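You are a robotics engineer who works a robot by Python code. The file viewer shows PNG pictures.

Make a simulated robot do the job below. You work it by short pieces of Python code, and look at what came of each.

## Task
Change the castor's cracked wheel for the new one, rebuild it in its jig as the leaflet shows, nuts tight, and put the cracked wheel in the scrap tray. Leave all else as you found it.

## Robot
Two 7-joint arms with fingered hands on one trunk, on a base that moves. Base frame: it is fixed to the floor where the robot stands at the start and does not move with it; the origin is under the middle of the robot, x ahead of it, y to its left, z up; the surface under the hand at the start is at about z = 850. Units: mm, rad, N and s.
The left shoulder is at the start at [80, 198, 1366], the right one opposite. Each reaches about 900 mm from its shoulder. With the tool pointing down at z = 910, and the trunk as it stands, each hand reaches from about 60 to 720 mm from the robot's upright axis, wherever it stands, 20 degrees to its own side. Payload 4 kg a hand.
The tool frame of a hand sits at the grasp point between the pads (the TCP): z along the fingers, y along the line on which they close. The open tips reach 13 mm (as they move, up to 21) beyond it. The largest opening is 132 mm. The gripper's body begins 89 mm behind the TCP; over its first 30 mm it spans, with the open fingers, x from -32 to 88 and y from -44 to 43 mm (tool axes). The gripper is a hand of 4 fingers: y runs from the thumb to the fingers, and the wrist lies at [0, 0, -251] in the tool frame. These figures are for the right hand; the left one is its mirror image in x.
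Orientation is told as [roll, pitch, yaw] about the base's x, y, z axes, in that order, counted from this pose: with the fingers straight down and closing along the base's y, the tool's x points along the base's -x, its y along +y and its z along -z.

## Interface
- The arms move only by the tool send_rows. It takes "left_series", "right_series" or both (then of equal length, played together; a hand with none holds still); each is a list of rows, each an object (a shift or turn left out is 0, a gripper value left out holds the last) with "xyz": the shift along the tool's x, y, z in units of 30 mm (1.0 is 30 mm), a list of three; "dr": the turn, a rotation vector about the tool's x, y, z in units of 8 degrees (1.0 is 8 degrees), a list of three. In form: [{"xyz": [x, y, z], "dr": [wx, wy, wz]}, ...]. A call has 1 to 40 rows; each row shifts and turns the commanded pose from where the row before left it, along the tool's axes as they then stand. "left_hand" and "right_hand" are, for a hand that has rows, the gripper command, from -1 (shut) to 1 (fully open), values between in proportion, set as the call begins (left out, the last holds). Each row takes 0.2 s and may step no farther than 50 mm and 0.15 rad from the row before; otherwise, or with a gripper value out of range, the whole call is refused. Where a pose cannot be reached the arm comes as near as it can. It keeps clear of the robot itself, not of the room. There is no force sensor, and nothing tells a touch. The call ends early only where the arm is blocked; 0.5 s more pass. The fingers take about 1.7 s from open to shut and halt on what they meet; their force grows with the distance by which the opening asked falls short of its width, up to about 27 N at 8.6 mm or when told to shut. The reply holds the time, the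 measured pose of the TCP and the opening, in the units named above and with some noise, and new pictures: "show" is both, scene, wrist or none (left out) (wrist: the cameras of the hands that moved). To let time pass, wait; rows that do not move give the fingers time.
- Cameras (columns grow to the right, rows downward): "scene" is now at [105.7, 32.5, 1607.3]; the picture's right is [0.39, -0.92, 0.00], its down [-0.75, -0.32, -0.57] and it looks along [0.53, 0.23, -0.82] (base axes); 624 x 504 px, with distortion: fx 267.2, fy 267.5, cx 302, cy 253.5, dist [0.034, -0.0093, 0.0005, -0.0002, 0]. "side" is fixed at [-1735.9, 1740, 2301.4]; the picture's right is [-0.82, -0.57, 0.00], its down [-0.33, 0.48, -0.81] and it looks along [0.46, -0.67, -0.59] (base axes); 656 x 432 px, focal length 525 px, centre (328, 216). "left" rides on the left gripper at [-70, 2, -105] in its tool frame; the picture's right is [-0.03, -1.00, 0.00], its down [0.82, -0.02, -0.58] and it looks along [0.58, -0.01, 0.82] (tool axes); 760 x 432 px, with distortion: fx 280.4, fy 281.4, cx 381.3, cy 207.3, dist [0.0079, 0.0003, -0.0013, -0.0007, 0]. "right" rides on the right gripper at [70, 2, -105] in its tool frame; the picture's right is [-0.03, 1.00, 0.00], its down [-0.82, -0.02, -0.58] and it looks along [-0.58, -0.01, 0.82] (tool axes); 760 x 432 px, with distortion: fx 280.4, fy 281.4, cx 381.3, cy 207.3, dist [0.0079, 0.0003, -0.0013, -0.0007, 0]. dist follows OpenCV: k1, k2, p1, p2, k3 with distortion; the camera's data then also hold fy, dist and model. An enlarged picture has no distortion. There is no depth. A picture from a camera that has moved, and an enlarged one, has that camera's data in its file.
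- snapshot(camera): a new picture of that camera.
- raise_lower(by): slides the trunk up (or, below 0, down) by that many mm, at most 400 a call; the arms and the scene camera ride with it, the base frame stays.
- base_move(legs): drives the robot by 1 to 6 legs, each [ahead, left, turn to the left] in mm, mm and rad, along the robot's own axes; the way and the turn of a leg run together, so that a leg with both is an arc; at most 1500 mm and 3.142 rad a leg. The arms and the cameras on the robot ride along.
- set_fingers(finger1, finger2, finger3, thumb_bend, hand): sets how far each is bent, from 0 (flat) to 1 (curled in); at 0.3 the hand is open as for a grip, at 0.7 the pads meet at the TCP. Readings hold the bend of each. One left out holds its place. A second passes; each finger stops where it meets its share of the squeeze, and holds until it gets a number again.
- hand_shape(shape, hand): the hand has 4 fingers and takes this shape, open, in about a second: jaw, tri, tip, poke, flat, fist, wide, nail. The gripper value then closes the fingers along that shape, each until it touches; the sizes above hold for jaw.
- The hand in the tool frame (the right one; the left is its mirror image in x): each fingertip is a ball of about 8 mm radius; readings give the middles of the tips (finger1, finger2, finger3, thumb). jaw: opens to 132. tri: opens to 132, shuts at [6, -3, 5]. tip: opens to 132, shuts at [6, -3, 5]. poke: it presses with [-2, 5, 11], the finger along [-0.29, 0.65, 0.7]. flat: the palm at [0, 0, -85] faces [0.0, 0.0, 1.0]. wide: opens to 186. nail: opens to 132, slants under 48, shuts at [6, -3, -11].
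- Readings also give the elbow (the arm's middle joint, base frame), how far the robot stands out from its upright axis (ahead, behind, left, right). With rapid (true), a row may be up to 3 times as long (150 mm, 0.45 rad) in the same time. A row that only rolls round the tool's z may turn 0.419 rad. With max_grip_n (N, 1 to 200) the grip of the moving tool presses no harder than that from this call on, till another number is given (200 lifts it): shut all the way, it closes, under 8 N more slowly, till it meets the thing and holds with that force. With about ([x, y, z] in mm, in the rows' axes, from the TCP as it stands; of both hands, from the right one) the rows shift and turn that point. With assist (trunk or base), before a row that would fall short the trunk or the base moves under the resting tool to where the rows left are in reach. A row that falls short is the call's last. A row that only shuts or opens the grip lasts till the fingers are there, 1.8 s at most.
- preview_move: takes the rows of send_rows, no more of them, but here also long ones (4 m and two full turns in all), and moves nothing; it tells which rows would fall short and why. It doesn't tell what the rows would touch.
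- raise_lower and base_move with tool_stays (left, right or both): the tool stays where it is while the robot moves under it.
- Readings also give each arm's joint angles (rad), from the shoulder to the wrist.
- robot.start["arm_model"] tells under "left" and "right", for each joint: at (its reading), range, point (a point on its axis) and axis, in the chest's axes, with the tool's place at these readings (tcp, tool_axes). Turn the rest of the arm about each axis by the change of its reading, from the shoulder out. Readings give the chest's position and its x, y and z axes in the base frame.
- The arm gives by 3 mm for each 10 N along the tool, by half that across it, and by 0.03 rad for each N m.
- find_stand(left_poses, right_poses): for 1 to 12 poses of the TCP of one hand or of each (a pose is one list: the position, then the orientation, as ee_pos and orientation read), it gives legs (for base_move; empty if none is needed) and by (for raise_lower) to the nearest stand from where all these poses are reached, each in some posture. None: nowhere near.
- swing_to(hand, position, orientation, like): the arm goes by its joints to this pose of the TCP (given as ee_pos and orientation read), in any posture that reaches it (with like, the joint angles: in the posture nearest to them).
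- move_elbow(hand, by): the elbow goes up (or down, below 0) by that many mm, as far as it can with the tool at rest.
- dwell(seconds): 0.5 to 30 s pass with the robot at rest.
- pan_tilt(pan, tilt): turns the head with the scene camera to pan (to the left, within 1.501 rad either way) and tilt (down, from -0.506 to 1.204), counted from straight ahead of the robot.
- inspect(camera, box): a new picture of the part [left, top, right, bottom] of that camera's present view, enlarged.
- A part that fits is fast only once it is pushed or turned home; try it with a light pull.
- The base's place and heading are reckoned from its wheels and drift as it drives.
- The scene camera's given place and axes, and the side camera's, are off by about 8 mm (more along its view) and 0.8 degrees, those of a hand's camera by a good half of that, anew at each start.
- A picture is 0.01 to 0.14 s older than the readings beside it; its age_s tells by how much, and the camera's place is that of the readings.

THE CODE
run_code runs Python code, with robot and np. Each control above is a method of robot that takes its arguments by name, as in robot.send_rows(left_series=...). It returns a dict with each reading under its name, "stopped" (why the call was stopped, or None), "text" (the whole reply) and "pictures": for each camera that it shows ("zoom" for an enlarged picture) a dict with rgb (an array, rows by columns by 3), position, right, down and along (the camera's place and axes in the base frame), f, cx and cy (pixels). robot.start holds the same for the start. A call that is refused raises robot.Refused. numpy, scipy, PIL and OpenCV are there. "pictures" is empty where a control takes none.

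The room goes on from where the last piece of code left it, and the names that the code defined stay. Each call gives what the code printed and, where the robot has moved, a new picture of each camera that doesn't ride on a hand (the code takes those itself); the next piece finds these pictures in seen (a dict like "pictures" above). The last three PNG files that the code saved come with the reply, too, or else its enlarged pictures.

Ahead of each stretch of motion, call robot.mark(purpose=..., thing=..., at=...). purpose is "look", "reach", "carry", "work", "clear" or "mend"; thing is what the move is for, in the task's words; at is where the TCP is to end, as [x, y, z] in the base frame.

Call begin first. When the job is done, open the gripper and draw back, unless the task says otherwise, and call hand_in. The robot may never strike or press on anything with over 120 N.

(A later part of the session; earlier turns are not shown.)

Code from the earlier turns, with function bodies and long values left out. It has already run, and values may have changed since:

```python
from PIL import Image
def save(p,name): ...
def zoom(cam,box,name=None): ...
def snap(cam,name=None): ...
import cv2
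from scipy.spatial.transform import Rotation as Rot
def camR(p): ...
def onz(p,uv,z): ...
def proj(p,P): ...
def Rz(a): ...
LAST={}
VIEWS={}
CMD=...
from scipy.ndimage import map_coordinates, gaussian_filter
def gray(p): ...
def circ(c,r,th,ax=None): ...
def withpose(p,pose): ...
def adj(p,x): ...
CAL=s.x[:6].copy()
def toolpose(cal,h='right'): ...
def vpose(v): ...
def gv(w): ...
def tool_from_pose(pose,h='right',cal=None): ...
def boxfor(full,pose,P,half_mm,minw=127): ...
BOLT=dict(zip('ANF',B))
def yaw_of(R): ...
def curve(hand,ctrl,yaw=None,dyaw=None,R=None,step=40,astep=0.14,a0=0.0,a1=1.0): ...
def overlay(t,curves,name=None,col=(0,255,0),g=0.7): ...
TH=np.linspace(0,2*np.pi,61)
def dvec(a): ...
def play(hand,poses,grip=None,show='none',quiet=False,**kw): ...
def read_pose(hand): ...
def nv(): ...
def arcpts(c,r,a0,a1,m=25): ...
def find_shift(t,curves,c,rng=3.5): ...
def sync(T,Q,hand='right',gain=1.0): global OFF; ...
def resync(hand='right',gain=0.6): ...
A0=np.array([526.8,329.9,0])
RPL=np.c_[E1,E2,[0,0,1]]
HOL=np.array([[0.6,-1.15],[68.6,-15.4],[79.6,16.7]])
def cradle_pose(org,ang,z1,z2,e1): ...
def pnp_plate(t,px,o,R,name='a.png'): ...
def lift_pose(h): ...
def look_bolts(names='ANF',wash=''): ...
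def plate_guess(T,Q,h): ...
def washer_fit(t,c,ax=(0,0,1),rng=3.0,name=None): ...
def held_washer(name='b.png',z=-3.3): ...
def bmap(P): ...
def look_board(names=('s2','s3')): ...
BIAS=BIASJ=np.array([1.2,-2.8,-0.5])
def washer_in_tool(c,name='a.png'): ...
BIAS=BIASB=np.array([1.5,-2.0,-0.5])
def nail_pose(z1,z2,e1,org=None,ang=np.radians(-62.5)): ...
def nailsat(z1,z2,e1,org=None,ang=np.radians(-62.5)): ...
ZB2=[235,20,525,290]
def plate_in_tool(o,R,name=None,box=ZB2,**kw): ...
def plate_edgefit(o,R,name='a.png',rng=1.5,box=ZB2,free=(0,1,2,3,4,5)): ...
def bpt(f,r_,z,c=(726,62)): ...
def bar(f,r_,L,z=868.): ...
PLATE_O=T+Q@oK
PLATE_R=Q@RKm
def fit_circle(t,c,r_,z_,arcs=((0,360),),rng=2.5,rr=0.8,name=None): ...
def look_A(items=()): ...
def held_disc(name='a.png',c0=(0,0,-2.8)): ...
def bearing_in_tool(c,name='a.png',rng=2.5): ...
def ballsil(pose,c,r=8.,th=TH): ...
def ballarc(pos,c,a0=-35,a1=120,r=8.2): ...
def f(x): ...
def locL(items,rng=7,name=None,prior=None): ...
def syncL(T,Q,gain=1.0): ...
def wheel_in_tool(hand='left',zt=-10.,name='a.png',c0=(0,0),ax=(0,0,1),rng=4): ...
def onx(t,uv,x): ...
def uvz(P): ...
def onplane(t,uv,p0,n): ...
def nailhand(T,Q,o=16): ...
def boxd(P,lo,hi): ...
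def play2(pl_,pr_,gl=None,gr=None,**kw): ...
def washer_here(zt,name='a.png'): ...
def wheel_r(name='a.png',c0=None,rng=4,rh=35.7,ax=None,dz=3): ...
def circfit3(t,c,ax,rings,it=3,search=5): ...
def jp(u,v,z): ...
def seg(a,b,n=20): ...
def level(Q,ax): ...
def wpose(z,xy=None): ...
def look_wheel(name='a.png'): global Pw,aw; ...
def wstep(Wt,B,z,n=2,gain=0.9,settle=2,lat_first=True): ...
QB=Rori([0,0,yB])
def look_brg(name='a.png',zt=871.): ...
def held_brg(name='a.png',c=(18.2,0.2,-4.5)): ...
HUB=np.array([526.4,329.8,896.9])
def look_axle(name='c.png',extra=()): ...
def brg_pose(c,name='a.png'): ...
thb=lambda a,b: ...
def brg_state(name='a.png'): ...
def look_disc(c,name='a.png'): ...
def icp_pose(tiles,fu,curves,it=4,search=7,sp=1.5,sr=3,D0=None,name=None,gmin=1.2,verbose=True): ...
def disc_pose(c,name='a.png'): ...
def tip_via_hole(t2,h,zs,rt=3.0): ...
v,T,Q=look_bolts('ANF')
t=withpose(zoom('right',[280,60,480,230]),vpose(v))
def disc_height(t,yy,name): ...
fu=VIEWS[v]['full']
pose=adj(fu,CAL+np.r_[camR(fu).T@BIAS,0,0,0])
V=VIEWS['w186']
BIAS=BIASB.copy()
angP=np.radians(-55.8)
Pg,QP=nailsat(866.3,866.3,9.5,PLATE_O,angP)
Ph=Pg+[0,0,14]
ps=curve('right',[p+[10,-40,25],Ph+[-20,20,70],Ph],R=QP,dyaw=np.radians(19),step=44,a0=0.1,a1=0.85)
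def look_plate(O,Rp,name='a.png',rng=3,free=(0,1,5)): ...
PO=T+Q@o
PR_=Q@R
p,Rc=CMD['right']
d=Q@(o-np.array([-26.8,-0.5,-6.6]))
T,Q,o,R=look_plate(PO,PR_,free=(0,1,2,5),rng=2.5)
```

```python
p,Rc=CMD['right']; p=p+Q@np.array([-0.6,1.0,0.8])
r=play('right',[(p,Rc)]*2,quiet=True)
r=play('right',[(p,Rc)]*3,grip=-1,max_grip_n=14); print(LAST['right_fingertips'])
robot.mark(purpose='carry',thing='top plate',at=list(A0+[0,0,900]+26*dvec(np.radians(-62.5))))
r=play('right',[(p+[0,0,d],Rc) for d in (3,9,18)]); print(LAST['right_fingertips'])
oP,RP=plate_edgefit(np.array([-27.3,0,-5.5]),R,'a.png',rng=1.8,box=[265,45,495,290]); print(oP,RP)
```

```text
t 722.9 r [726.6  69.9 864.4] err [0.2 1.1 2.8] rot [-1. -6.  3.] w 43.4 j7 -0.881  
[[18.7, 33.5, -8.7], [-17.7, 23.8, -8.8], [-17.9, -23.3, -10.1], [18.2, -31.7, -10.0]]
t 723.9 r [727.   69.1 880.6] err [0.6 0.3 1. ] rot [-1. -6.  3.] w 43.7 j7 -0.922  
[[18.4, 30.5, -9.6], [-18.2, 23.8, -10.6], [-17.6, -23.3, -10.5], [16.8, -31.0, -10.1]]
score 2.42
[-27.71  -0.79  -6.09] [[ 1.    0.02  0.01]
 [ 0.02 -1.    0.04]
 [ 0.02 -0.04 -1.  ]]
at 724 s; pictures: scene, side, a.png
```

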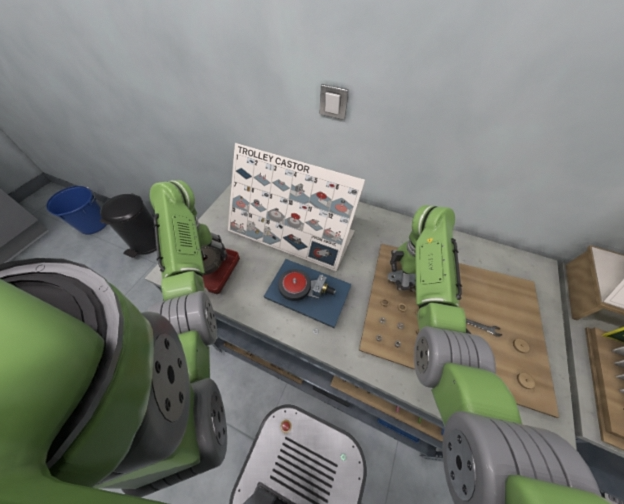

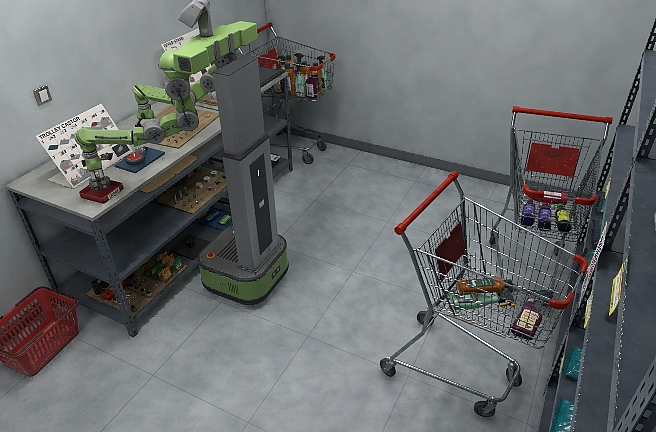

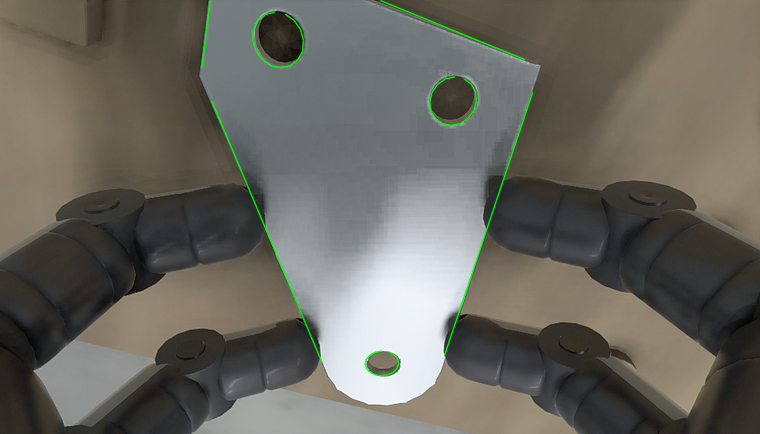

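```python
def plate_cmd(o,R,ztop,org=None,Rt=None):
    Qh=(RPL if Rt is None else Rt)@R.T; O=np.array([*(A0[:2] if org is None else org[:2]),ztop]); return O-Qh@o,Qh
resync(gain=0.5); BIAS=BIASJ.copy()
# half-trust the measured tilt for the first approach
Rn=np.diag([1.,-1,-1]); Rm=Rot.from_rotvec(Rot.from_matrix(RP@Rn.T).as_rotvec()*[0.6,0.6,1]).as_matrix()@Rn
Ph,Qh=plate_cmd(oP,Rm,928.5); p=CMD['right'][0]
ps=curve('right',[p+[0,0,75],Ph+[20,-25,35],Ph],R=Qh,dyaw=np.radians(-7),step=42)
print([x[0].round(0).tolist() for x in ps])
r=play('right',ps+[ps[-1]]*2); print(LAST['right_fingertips'])
oP,RP=plate_edgefit(oP,RP,'a.png',rng=1.2,box=[265,35,495,290]); print(oP,RP)
fu=snap('right'); save(fu,'b.png'); save(zoom('right',[290,15,450,105]),'c.png')
```

```text
[[723.0, 74.0, 899.0], [702.0, 100.0, 922.0], [677.0, 131.0, 934.0], [652.0, 163.0, 941.0], [627.0, 195.0, 944.0], [601.0, 228.0, 944.0], [576.0, 260.0, 941.0], [551.0, 291.0, 933.0], [539.0, 305.0, 923.0]]
t 726.3 r [542.5 306.7 925.9] err [3.1 1.6 3.2] rot [2. 1. 5.] w 43.2 j7 -0.426  
[[18.4, 30.5, -9.6], [-18.2, 23.8, -10.6], [-17.6, -23.3, -10.5], [16.8, -31.0, -10.1]]
score 2.23
[-27.64  -0.86  -6.13] [[ 1.    0.03  0.02]
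 [ 0.02 -1.    0.06]
 [ 0.02 -0.06 -1.  ]]
at 726 s; pictures: scene, side, a.png, b.png, c.png
```

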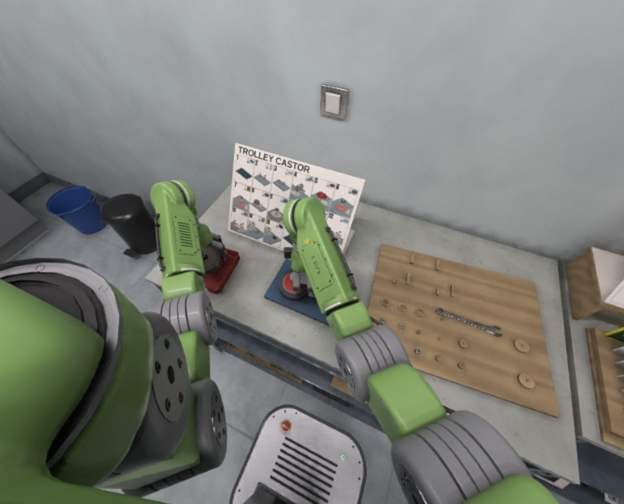

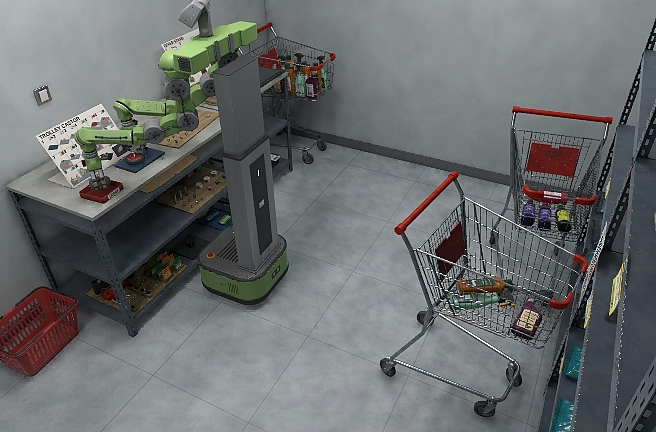

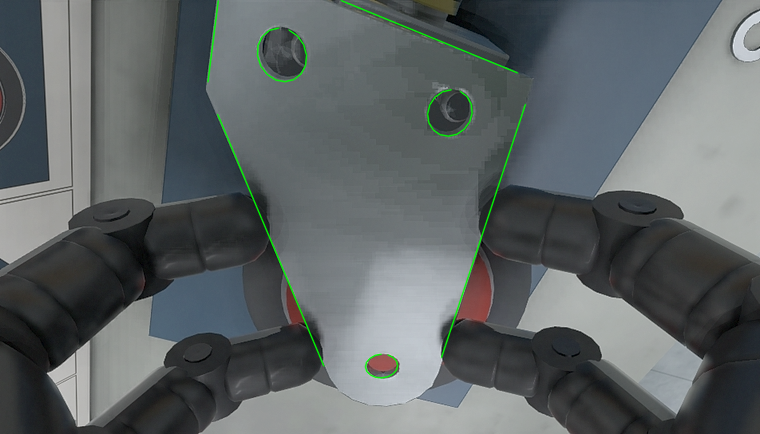

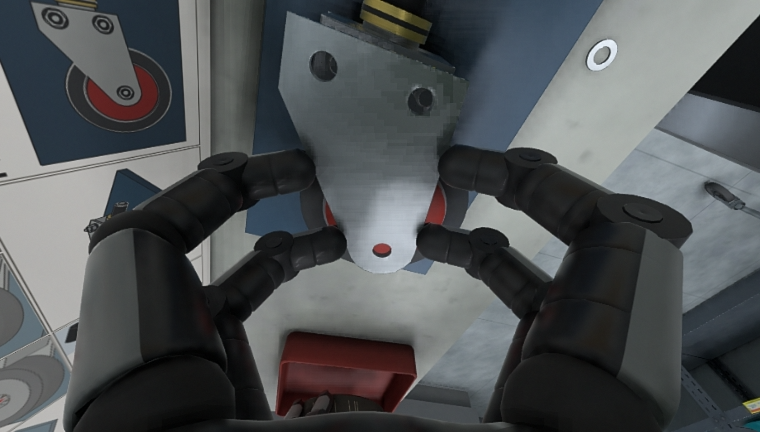

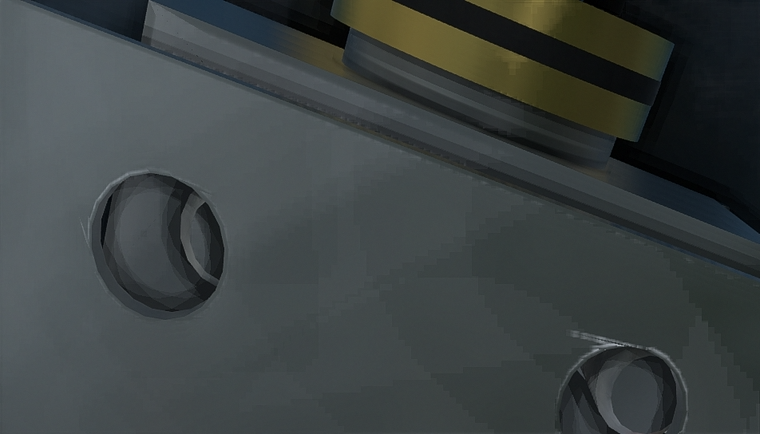

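```python
Rm=Rot.from_rotvec(Rot.from_matrix(RP@Rn.T).as_rotvec()*[0.45,0.7,1]).as_matrix()@Rn
def holes_tips(names='NF',rng=4.0,show=True):
    fu=snap('right'); pose=adj(fu,CAL+np.r_[camR(fu).T@BIAS,0,0,0]); T,Q=tool_from_pose(pose); out={}; ims=[]
    for n in names:
        h=T+Q@(oP+RP@np.array([*HOL['ANF'.index(n)],0])); ax=Q@Rm[:,2]
        t=withpose(zoom('right',boxfor(fu,pose,h,7.5)),pose)
        uv,s=find_shift(t,[circ(h,4.5,TH,ax)],h,1.2); h=onz(t,uv,h[2])
        # tip: only the part of its outline that is seen through the hole
        if '_gx' not in t: t['_gy'],t['_gx']=np.gradient(gray(t).mean(-1))
        top=proj(t,circ(h,4.2,TH,ax)).astype(np.float32); bot=proj(t,circ(h-3*ax,4.2,TH,ax)).astype(np.float32)
        M=np.zeros(t['rgb'].shape[:2],np.uint8); M2=M.copy(); cv2.fillConvexPoly(M,top.astype(np.int32),1); cv2.fillConvexPoly(M2,bot.astype(np.int32),1)
        M=(M*M2 if h[2]-3>919.5 else M).astype(float)
        if h[2]<920.5: M[:]=1
        best=(-1,)
        c0=BOLT[n]; cvs=[circ(c0,3.0,TH),circ(c0-[0,0,1.3],3.95,TH)]; U0=np.vstack([proj(t,c) for c in cvs]); nn=[]
        for c in cvs:
            u=proj(t,c); dd=np.gradient(u,axis=0); m=np.c_[dd[:,1],-dd[:,0]]; nn.append(m/np.linalg.norm(m,axis=1)[:,None])
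        nn=np.vstack(nn); g=np.arange(-rng,rng+.01,0.1); S=np.stack(np.meshgrid(g,g),-1).reshape(-1,2)
        J=np.stack([proj(t,c0+[1,0,0])-proj(t,c0),proj(t,c0+[0,1,0])-proj(t,c0)]); X=U0[None]+(S@J)[:,None]; co=[X[...,1],X[...,0]]
        e=np.sqrt(np.abs(map_coordinates(t['_gx'],co,order=1)*nn[:,0]+map_coordinates(t['_gy'],co,order=1)*nn[:,1])); m=map_coordinates(M,co,order=0)
        sc=(e*m).sum(1)/(m.sum(1)+0.15*len(U0)); k=sc.argmax(); B=c0+[*S[k],0]
        hb=h-3*ax; out[n]=(h,B); print(n,'hole',h,'tip',B,'tip-hole',(B-(hb if hb[2]>919.5 else h))[:2],'%.2f'%sc[k])
        im=overlay(t,[circ(h,4.5,TH,ax)],None,g=0.55); 
        for c in (circ(B,3.0,TH),circ(B-[0,0,1.3],3.95,TH)): cv2.polylines(im,[(proj(t,c)*16).astype(np.int32)],False,(255,0,255),1,cv2.LINE_AA,4)
        ims.append(cv2.resize(im,(int(im.shape[1]*330/im.shape[0]),330)))
    if show: Image.fromarray(np.hstack(ims)).save('a.png')
    return T,Q,out
T,Q,out=holes_tips('FN',rng=5); print('plate origin',T+Q@oP,RPL.T@Q@Rm)
```

```text
F hole [582.27 267.32 931.61] tip [578.57 266.85 919.5 ] tip-hole [-3.71 -0.5 ] 1.88
N hole [548.63 262.51 930.41] tip [544.92 262.13 919.5 ] tip-hole [-3.72 -0.41] 1.70
plate origin [530.58 330.54 931.8 ] [[ 1.   -0.    0.01]
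 [ 0.    1.   -0.01]
 [-0.01  0.01  1.  ]]
at 726 s; pictures: a.png
```

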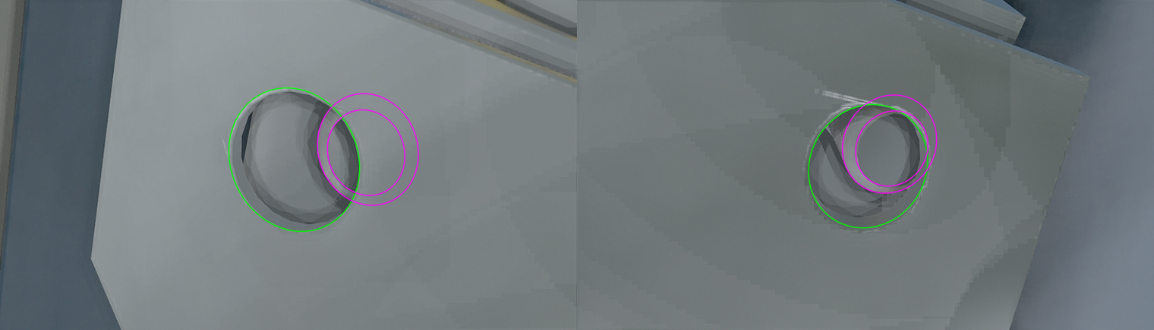

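```python
p,Rc=CMD['right']; d=np.array([-3.5,-0.45,-5.5])
r=play('right',[(p+[d[0],d[1],-2.5],Rc),(p+d,Rc),(p+d,Rc),(p+d,Rc)])
T,Q,out=holes_tips('FNA',rng=3); print('plate origin',T+Q@oP)
```

```text
t 727.2 r [538.5 304.2 917.8] err [ 2.6 -0.5  0.6] rot [2. 1. 5.] w 43.2 j7 -0.412  
F hole [578.14 265.31 924.06] tip [578.27 266.25 919.5 ] tip-hole [0.12 0.91] 1.33
N hole [544.52 260.49 922.82] tip [544.52 261.53 919.5 ] tip-hole [-0.01  1.01] 1.60
A hole [524.94 327.46 924.27] tip [526.21 328.93 919.5 ] tip-hole [1.26 1.44] 1.59
plate origin [526.41 328.5  924.32]
at 727 s; pictures: scene, side, a.png
```

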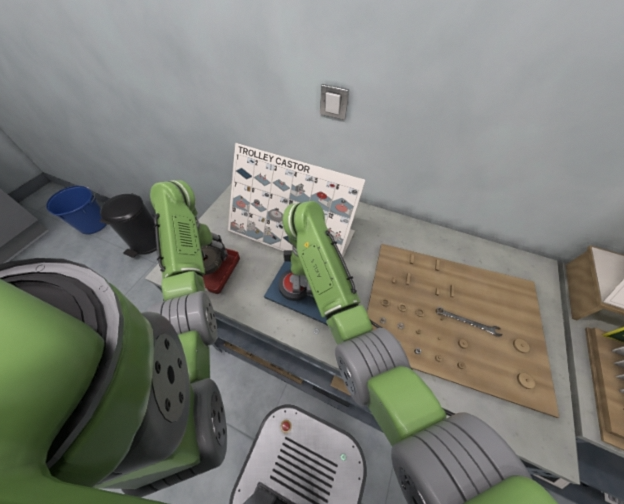

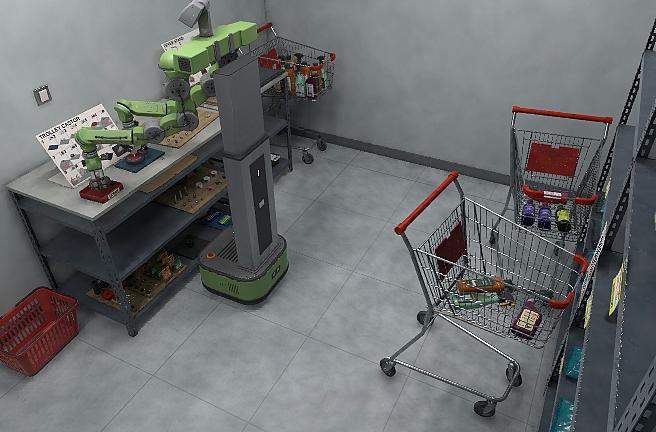

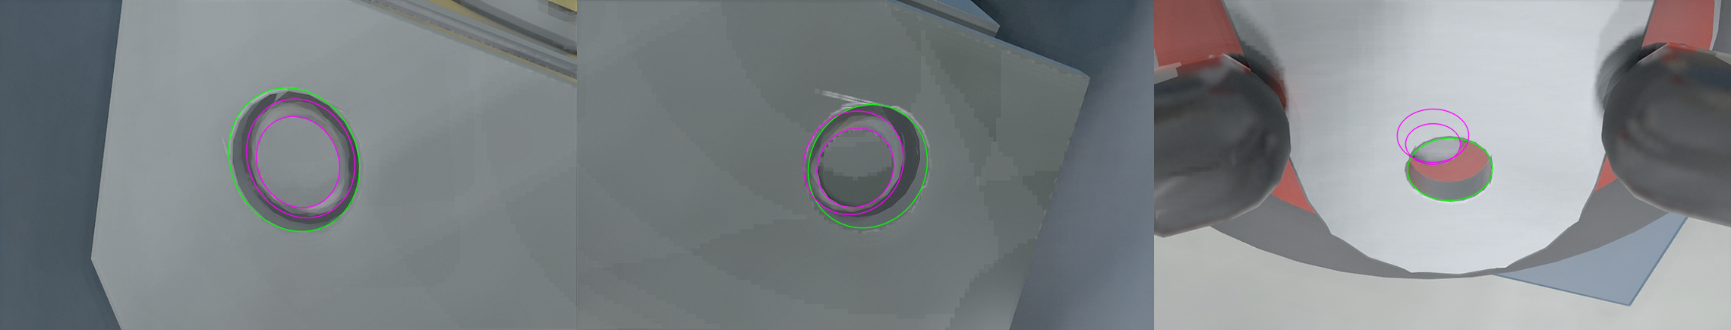

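```python
def plate_corr(out):
    H=np.array([out[n][0][:2] for n in out]); B=np.array([out[n][1][:2] for n in out]); c=H.mean(0); r_=H-c; e=B-H; t_=e.mean(0)
    th=(r_[:,0]*(e-t_)[:,1]-r_[:,1]*(e-t_)[:,0]).sum()/(r_**2).sum(); res=e-t_-th*np.c_[-r_[:,1],r_[:,0]]; print('shift',t_,'turn %.4f'%th,'left',res.round(2).tolist()); return c,t_,th
c,t_,th=plate_corr(out)
def plate_move(c,t_,th,T,dz=0.):
    p,Rc=CMD['right']; rel=np.r_[T[:2]-c,0]; return p+(Rz(th)@rel-rel)+[t_[0],t_[1],dz],Rz(th)@Rc
p1,R1=plate_move(c,t_,th,T,0.)
r=play('right',[(p1,R1)]*3)
T,Q,out=holes_tips('FNA',rng=2.5); print('plate origin',T+Q@oP); c,t_,th=plate_corr(out)
```

```text
shift [0.47 1.15] turn -0.0155 left [[-0.04, 0.24], [-0.1, -0.19], [0.14, -0.05]]
t 727.9 r [539.1 305.6 918.2] err [ 2.4 -0.4  1. ] rot [2. 3. 1.] w 43.2 j7 -0.391  
F hole [577.29 266.7  922.41] tip [577.87 266.95 919.5 ] tip-hole [0.58 0.25] 1.46
N hole [543.42 262.43 921.26] tip [544.72 262.13 919.5 ] tip-hole [ 1.3  -0.31] 1.61
A hole [525.13 329.74 922.66] tip [526.31 328.93 919.5 ] tip-hole [ 1.18 -0.83] 2.05
plate origin [526.62 330.73 922.71]
shift [ 1.02 -0.29] turn 0.0044 left [[-0.53, 0.41], [0.17, 0.01], [0.35, -0.42]]
at 728 s; pictures: scene, side, a.png
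```

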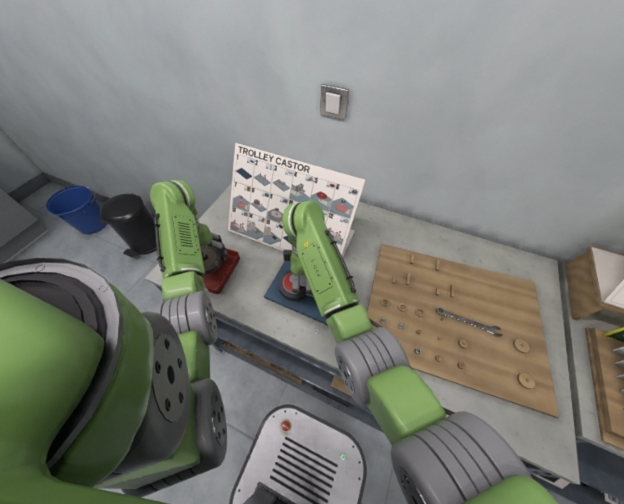

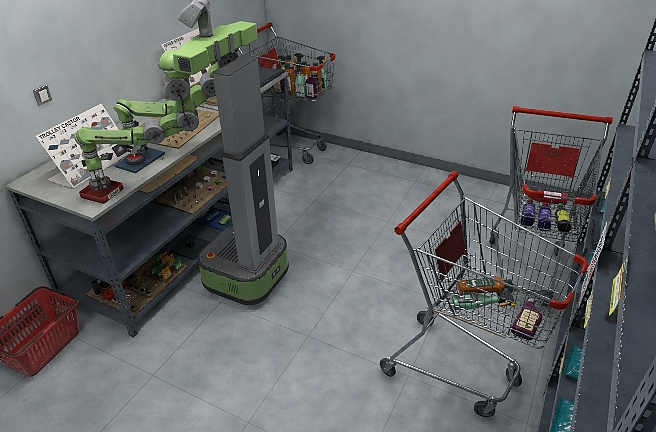

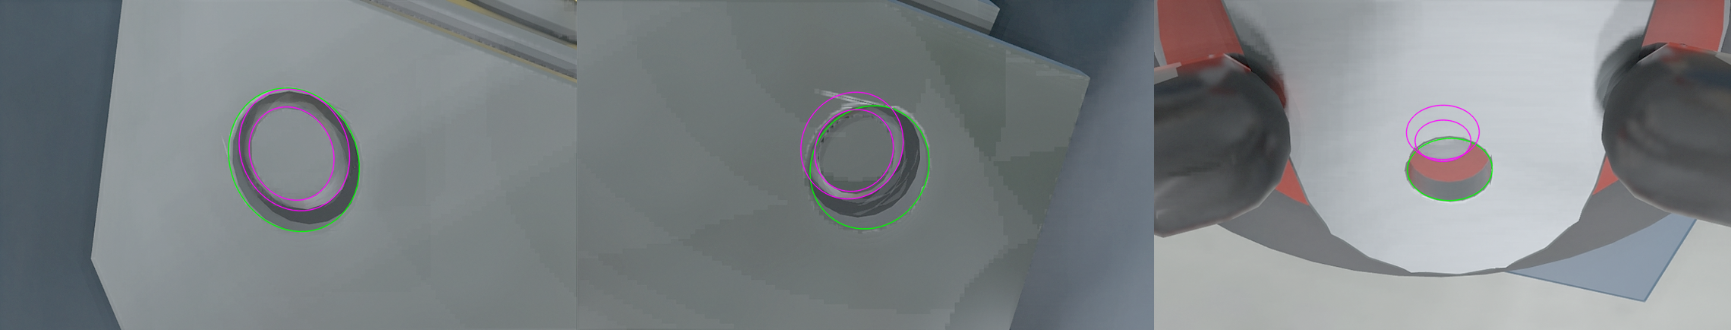

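```python
p,Rc=CMD['right']; d=np.array([0.85,-0.1,0])
r=play('right',[(p+d,Rc)]*2+[(p+d-[0,0,z],Rc) for z in (1.5,3,4.5,6.5,6.5)]); print(LAST['right_fingertips'])
o2,R2=plate_edgefit(oP,RP,'b.png',rng=1.0,box=[265,35,495,290]); print(o2,R2)
T,Q,out=holes_tips('FNA',rng=2.5); print('plate origin',T+Q@oP); c,t_,th=plate_corr(out)
```

```text
t 729.4 r [539.  306.6 910. ] err [ 1.5  0.7 -0.7] rot [2. 3. 1.] w 43.7 j7 -0.368  
[[18.4, 30.5, -9.6], [-18.2, 23.8, -10.6], [-17.6, -23.3, -10.5], [18.6, -30.6, -10.9]]
score 2.20
[-27.81   0.16  -6.79] [[ 1.    0.02  0.01]
 [ 0.01 -1.    0.08]
 [ 0.02 -0.08 -1.  ]]
F hole [577.7  266.47 916.14] tip [578.27 266.35 919.5 ] tip-hole [ 0.57 -0.12] 1.91
N hole [543.98 261.98 914.98] tip [545.12 261.43 919.5 ] tip-hole [ 1.14 -0.56] 1.54
A hole [525.65 329.14 916.47] tip [526.51 328.93 919.5 ] tip-hole [ 0.86 -0.21] 2.41
plate origin [527.19 330.35 916.53]
shift [ 0.86 -0.3 ] turn 0.0013 left [[-0.31, 0.14], [0.25, -0.25], [0.06, 0.12]]
at 729 s; pictures: scene, side, b.png, a.png
```

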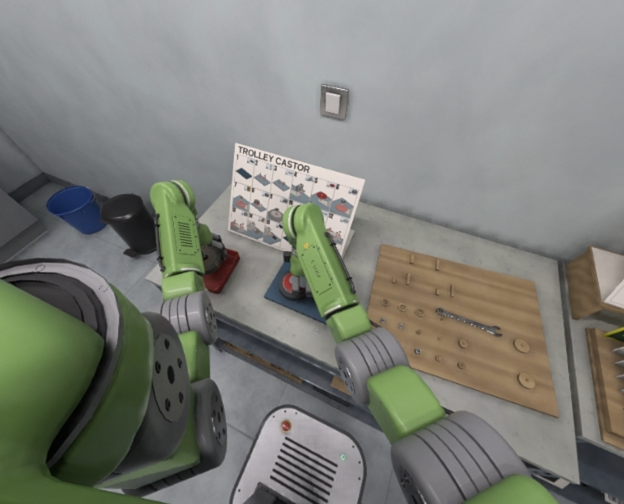

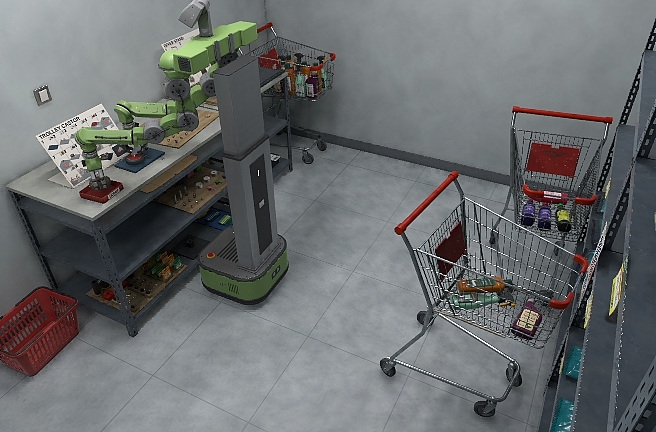

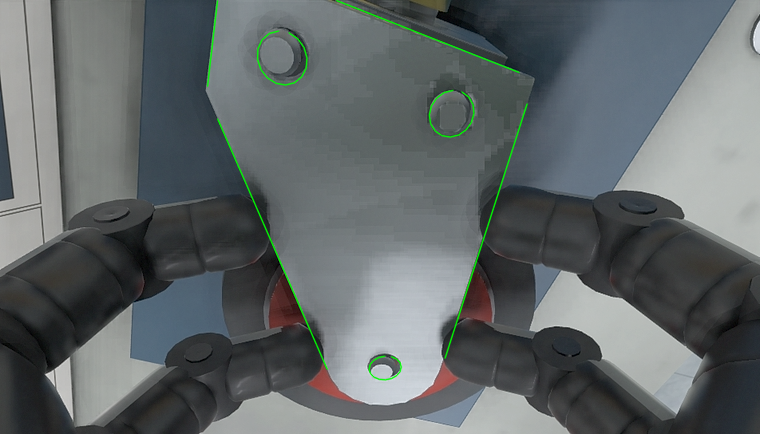

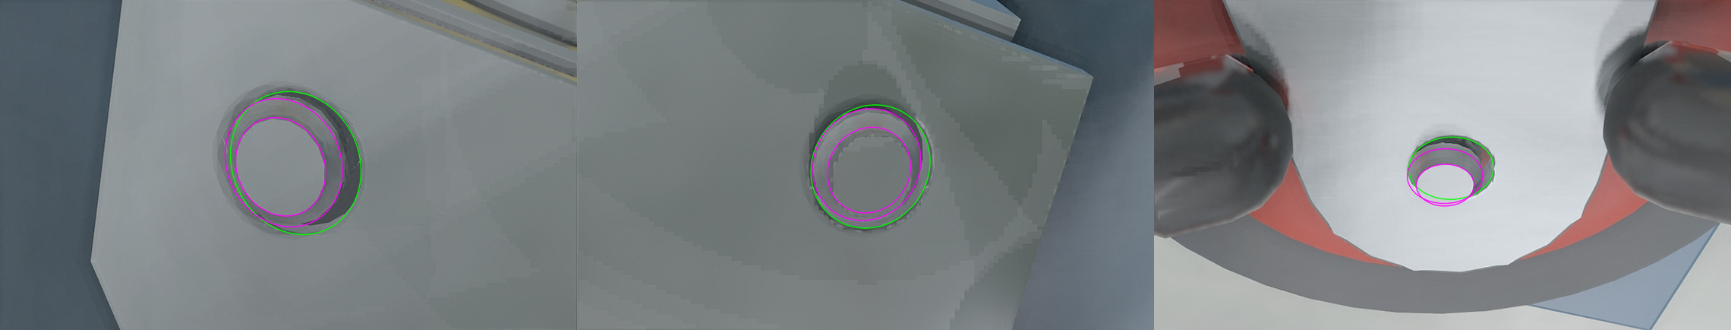

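```python
p,Rc=CMD['right']; d=np.array([0.7,-0.2,0])
r=play('right',[(p+d-[0,0,z],Rc) for z in (1.5,4,7,9.8,9.8)]); print(LAST['right_fingertips'])
o2,R2=plate_edgefit(oP,RP,'b.png',rng=1.0,box=[265,35,495,290]); print(o2,R2)
v,T,Q=look_bolts('ANF'); print('plate origin',T+Q@o2, 'holes',[(T+Q@(o2+R2@np.array([*h,0]))).round(1).tolist() for h in HOL]); save(zoom('side',[122,140,152,160]),'c.png')
```

```text
t 730.8 r [538.4 305.9 901. ] err [0.2 0.2 0.1] rot [-1.  3.  1.] w 43.5 j7 -0.337  
[[18.4, 30.5, -9.6], [-17.9, 23.8, -10.0], [-17.6, -23.3, -10.5], [18.6, -30.6, -10.9]]
score 2.00
[-27.86   0.13  -6.37] [[ 1.    0.02 -0.  ]
 [ 0.02 -1.    0.09]
 [-0.   -0.09 -1.  ]]
w215 TCP [539.62 305.73 900.36] off [ 1.4   0.02 -0.51] bias [ 1.93 -3.28 -1.79] res [('bA', 2.8, [-0.3, -0.2]), ('bN', 2.1, [-0.1, -1.3]), ('bF', 2.1, [0.2, 1.2])]
plate origin [526.49 330.36 906.51] holes [[525.7, 329.3, 906.4], [544.2, 262.3, 906.3], [577.7, 267.2, 908.4]]
at 731 s; pictures: scene, side, b.png, c.png
```

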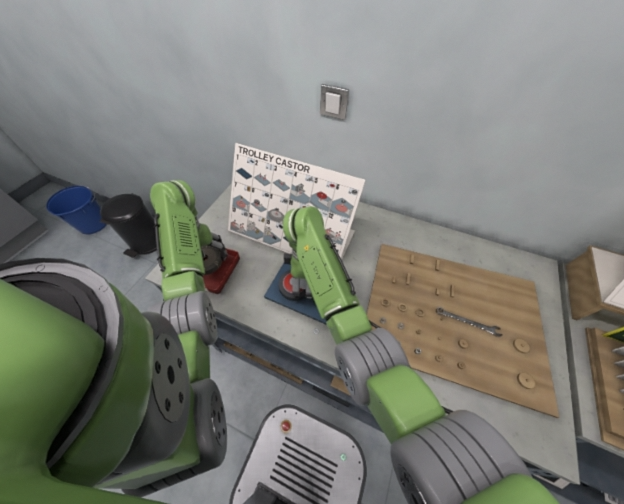

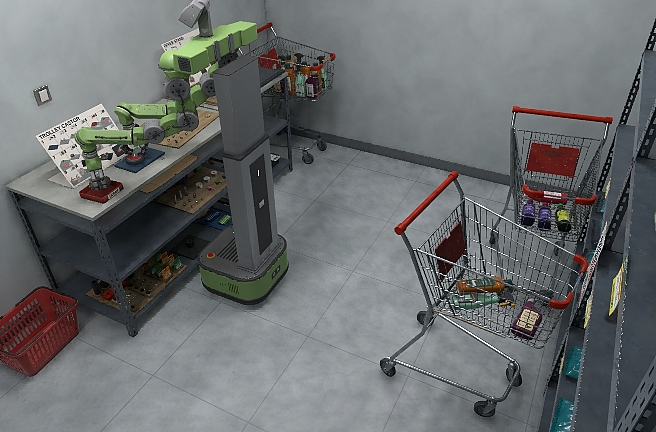

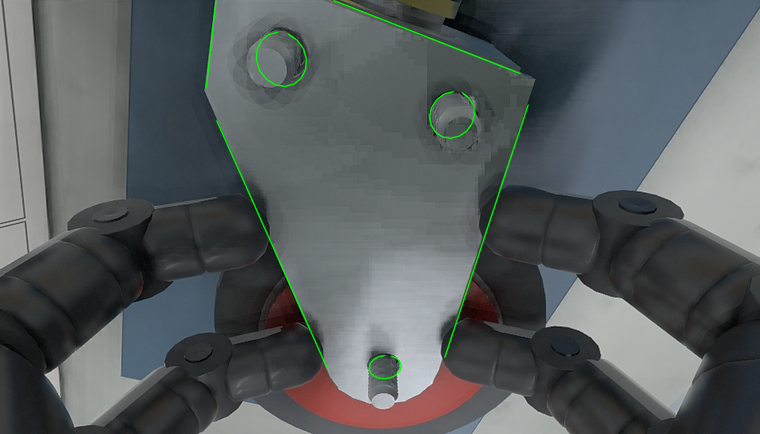

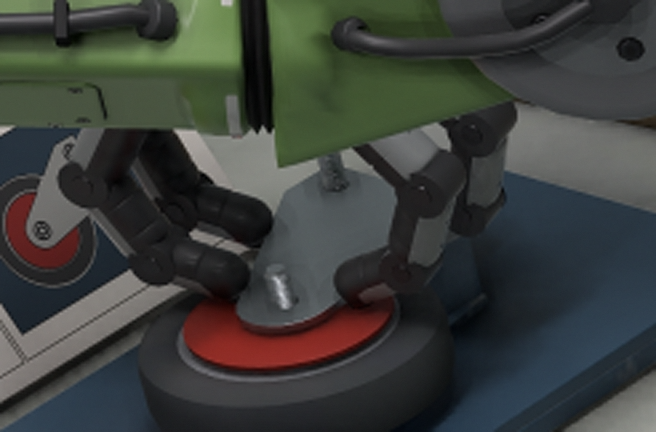

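```python
p,Rc=CMD['right']; robot.mark(purpose='clear',thing='top plate',at=list(p+[0,0,32]))
r=play('right',[(p,Rc)]*4+[(p+[0,0,z],Rc) for z in (5,15,31)],grip=gv(50.5)); print(LAST['right_fingertips'])
v,T,Q=look_bolts('ANF')
o2,R2=plate_edgefit(Q.T@(A0+[0,0,905.7]-T),Q.T@RPL,'a.png',rng=1.0,box=[275,20,485,240]); print('plate origin',T+Q@o2,RPL.T@Q@R2)
save(zoom('side',[122,140,152,160]),'c.png')
```

```text
t 733.5 r [538.8 305.1 930.1] err [ 0.6 -0.6 -1.8] rot [4. 2. 1.] w 49.8 j7 -0.422  
[[17.9, 33.0, -9.2], [-18.2, 33.1, -9.0], [-17.6, -32.9, -9.3], [18.5, -31.7, -8.9]]
w216 TCP [538.55 306.08 929.9 ] off [ 0.34  0.38 -1.96] bias [ 1.63 -3.63 -1.32] res [('bA', 2.4, [-0.0, -0.3]), ('bN', 1.9, [0.4, -2.3]), ('bF', 2.1, [-0.4, 2.5])]
score 2.38
plate origin [526.67 330.43 904.48] [[ 1.    0.01 -0.04]
 [-0.01  1.   -0.01]
 [ 0.04  0.01  1.  ]]
at 733 s; pictures: scene, side, a.png, c.png
```

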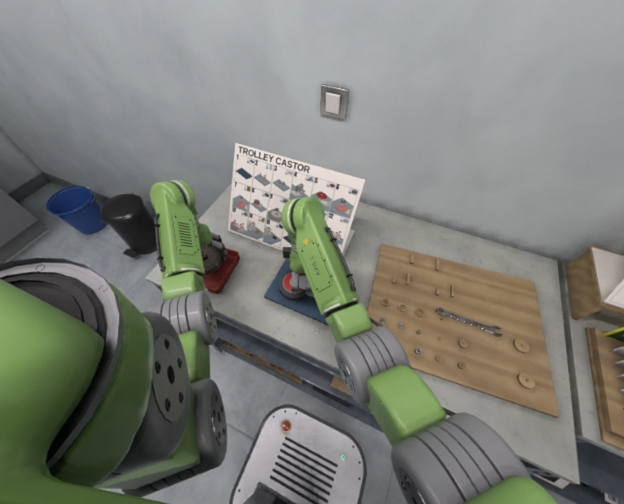

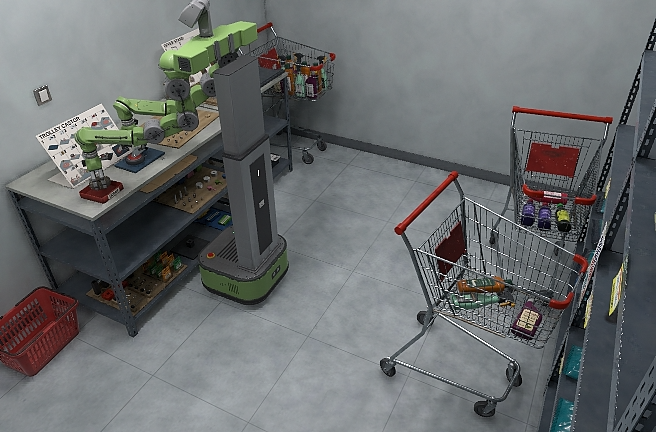

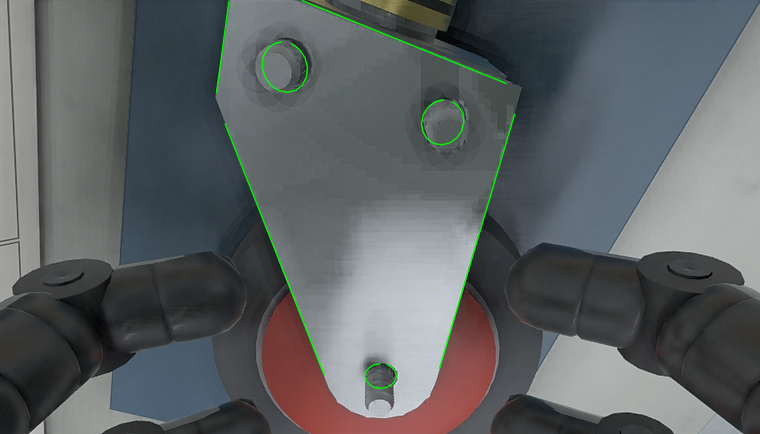

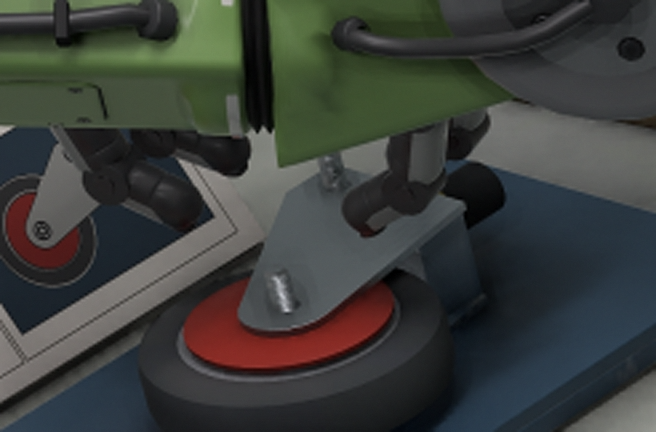

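```python
sync(T,Q,gain=0.6)
W3=np.array([449.5,207.6,851.6]); PWS=np.array([18.3,0,-4.5]); Pg=W3-QB@PWS; Ph=Pg+[0,0,8]
robot.mark(purpose='reach',thing='washer',at=list(Pg))
p=CMD['right'][0]
ps=curve('right',[p+[-40,-30,25],Ph+[0,0,95],Ph],R=QB,dyaw=np.radians(70),step=36,astep=0.14,a0=0.0,a1=0.65)
print([x[0].round(0).tolist() for x in ps])
def clear_check(ps,o):
    out=[]
    for P_,Q_ in ps:
        H=nailhand(P_,Q_,o); U=np.array([uvz(h) for h in H]); db=boxd(U,np.array([-47,-13,860]),np.array([13,13,905.7]))-9; dj=boxd(U,np.array([-110,-87,850]),np.array([42,144,864]))-9
        rr=np.linalg.norm(H[:,:2]-[526.4,329.3],axis=1); dd=np.hypot(np.maximum(0,rr-49.3),np.maximum(0,H[:,2]-900))-9
        dn=min((np.hypot(np.maximum(0,np.linalg.norm(H[:,:2]-BOLT[n][:2],axis=1)-4),np.maximum(0,H[:,2]-919.5))-9).min() for n in 'ANF')
        out.append(min(db.min(),dd.min(),dn,dj.min()))
    return np.round(out)
print(clear_check(ps+[(Pg,QB)],16))
r=play('right',ps+[ps[-1]]*2,grip=gv(16.5))
T,Q,P,w=washer_here(851.6); save(snap('right'),'b.png')
t=withpose(zoom('right',[340,125,420,185]),toolpose(CAL)); print(circfit3(t,w,[0,0,1.],[(7.95,0,TH),(4.4,0,TH)],search=4)[:3])
```

```text
[[533.0, 302.0, 934.0], [523.0, 293.0, 938.0], [512.0, 284.0, 942.0], [501.0, 274.0, 943.0], [491.0, 264.0, 943.0], [480.0, 254.0, 941.0], [470.0, 244.0, 938.0], [460.0, 235.0, 932.0], [452.0, 226.0, 924.0], [440.0, 214.0, 906.0], [432.0, 206.0, 873.0], [431.0, 205.0, 855.0]]
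[17. 21. 27. 31. 35. 41. 45. 45. 46. 46. 23. 17. 17.]
t 736.4 r [431.4 207.1 856.3] err [0.  2.1 1.2] rot [-4.  0. -2.] w 16.1 j7 -1.587  
washer at [448.75 206.22 851.6 ] in tool [18.27  1.82  4.4 ] score 2.6 TCP [430.4  205.54 855.99]
(array([17.73,  1.78,  5.49]), array([0.02, 0.  , 1.  ]), np.float64(1.2772765704521636))
at 736 s; pictures: scene, side, a.png, b.png
```

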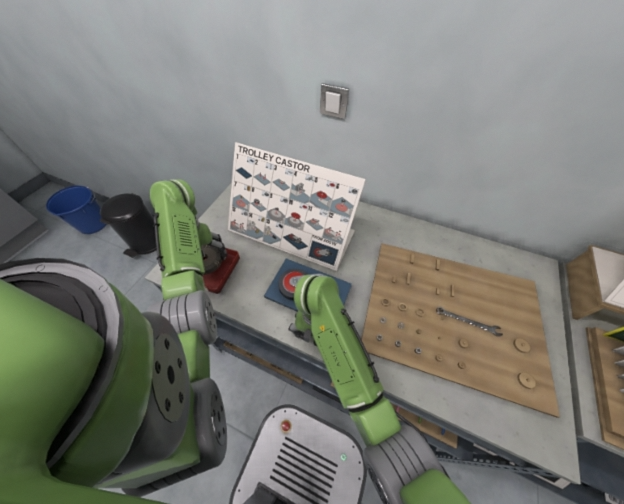

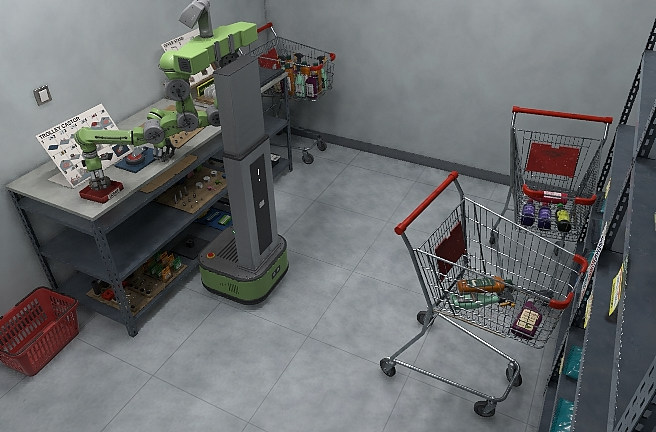

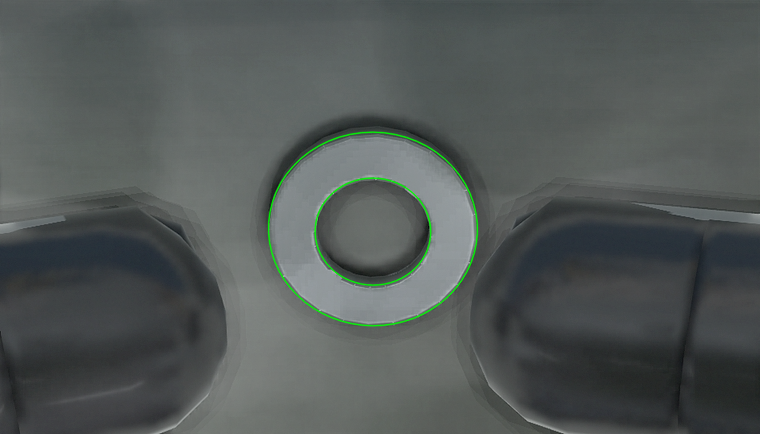

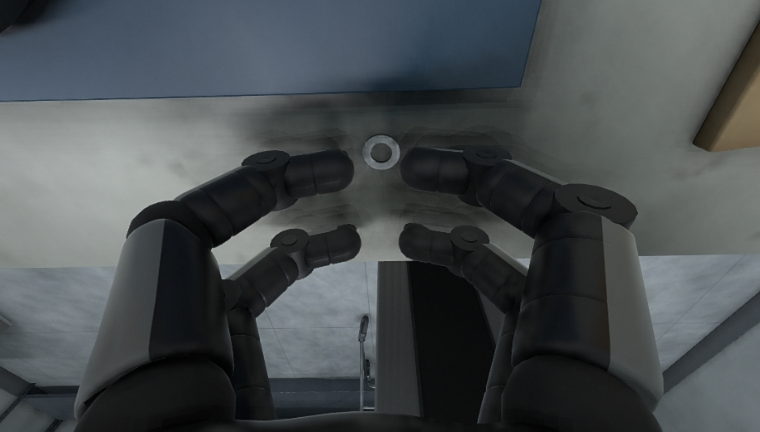

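```python
p,Rc=CMD['right']; d=Q@np.array([-0.1,1.7,8.9])
r=play('right',[(p+[d[0],d[1],d[2]*0.55],Rc),(p+d,Rc),(p+d,Rc),(p+d,Rc)]); print(LAST['right_fingertips'])
T,Q,P,w=washer_here(851.6)
def washer_depth(w):
    t=withpose(zoom('right',[345,130,410,190]),toolpose(CAL)); out=[]
    if '_gx' not in t: t['_gy'],t['_gx']=np.gradient(gray(t).mean(-1))
    for z in np.arange(w[2]-4,w[2]+4.1,0.5):
        c=onz(t,proj(t,np.array(w,float)),z); cv=[arcpts(c,7.95,-55,55),arcpts(c,7.95,140,220),arcpts(c,4.4,-90,90)]; uv,s=find_shift(t,cv,c,1.0); c2=onz(t,uv,z); e=0
        for k in cv:
            U=proj(t,k-c+c2); dd=np.gradient(U,axis=0); n=np.c_[dd[:,1],-dd[:,0]]; n/=np.linalg.norm(n,axis=1)[:,None]; co=[U[:,1],U[:,0]]
            e+=np.abs(map_coordinates(t['_gx'],co,order=1)*n[:,0]+map_coordinates(t['_gy'],co,order=1)*n[:,1]).mean()
        out.append((e,c2))
    b=max(out,key=lambda x:x[0]); print('washer by its size',b[1]); return b[1]
washer_depth(w)
```

```text
t 737.3 r [429.9 203.6 848.3] err [-1.6  0.3  2.1] rot [-2.  1. -4.] w 16.1 j7 -1.564  
[[17.1, 15.9, -11.3], [-18.1, 15.7, -10.3], [-18.4, -16.2, -10.5], [18.1, -16.0, -11.2]]
washer at [449.51 205.93 851.6 ] in tool [19.44 -0.95 -4.49] score 2.5 TCP [430.38 202.32 847.11]
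washer by its size [17.4  -1.17 -0.49]
at 737 s; pictures: scene, side, a.png
```

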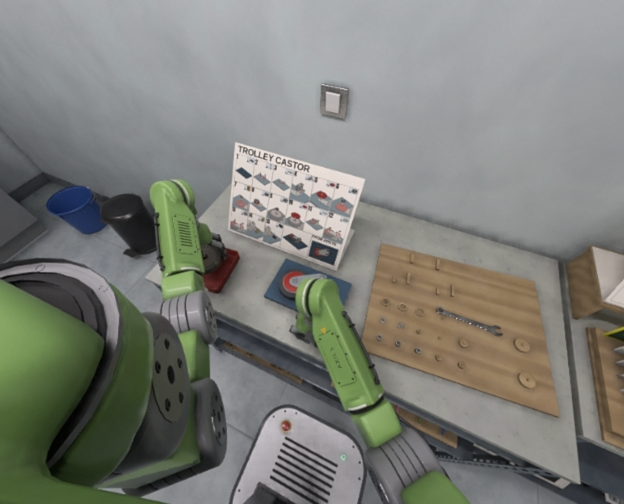

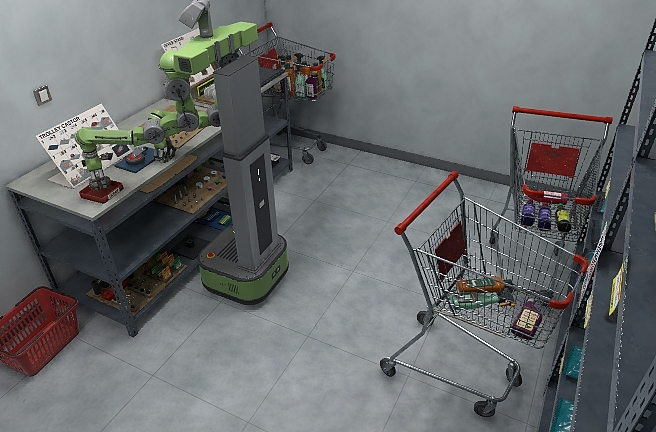

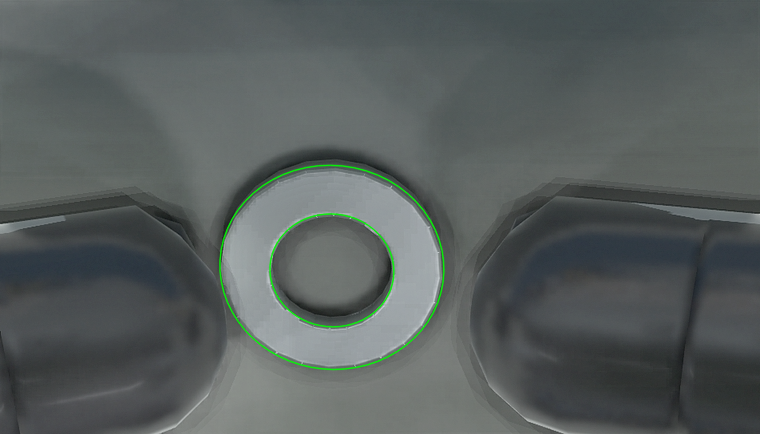

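```python
p,Rc=CMD['right']; p=p+Q@np.array([0.5,-0.7,0.2])
r=play('right',[(p,Rc)]*2,grip=-1,max_grip_n=5); print(LAST['right_fingertips'])
Pw3=held_washer('b.png',z=-3.6)
robot.mark(purpose='carry',thing='washer',at=list(BOLT['N']-QB@np.array([18.3,0,-3.3])-[0,0,5]))
r=play('right',[(p+[0,0,4],Rc),(p+[0,0,12],Rc)],max_grip_n=2); print(LAST['right_fingertips'])
Pw3=held_washer('a.png')
```

```text
t 738.6 r [432.  204.8 848.2] err [0.1 0.7 2.2] rot [-2.  1. -4.] w 0.2 j7 -1.567  
[[18.5, 6.9, -11.7], [-17.7, 5.8, -10.5], [-17.1, -6.7, -9.8], [18.2, -8.0, -11.1]]
held washer top [18.45  1.01 -3.6 ] score 1.8
t 739.5 r [431.9 202.9 858.8] err [-0.  -1.2  0.8] rot [-2.  1. -4.] w 0.2 j7 -1.602  
[[18.0, 5.7, -11.3], [-17.7, 5.8, -10.5], [-17.5, -5.9, -10.3], [17.3, -7.4, -10.6]]
held washer top [18.68  0.1  -3.3 ] score 1.1
at 740 s; pictures: scene, side, b.png, a.png
```

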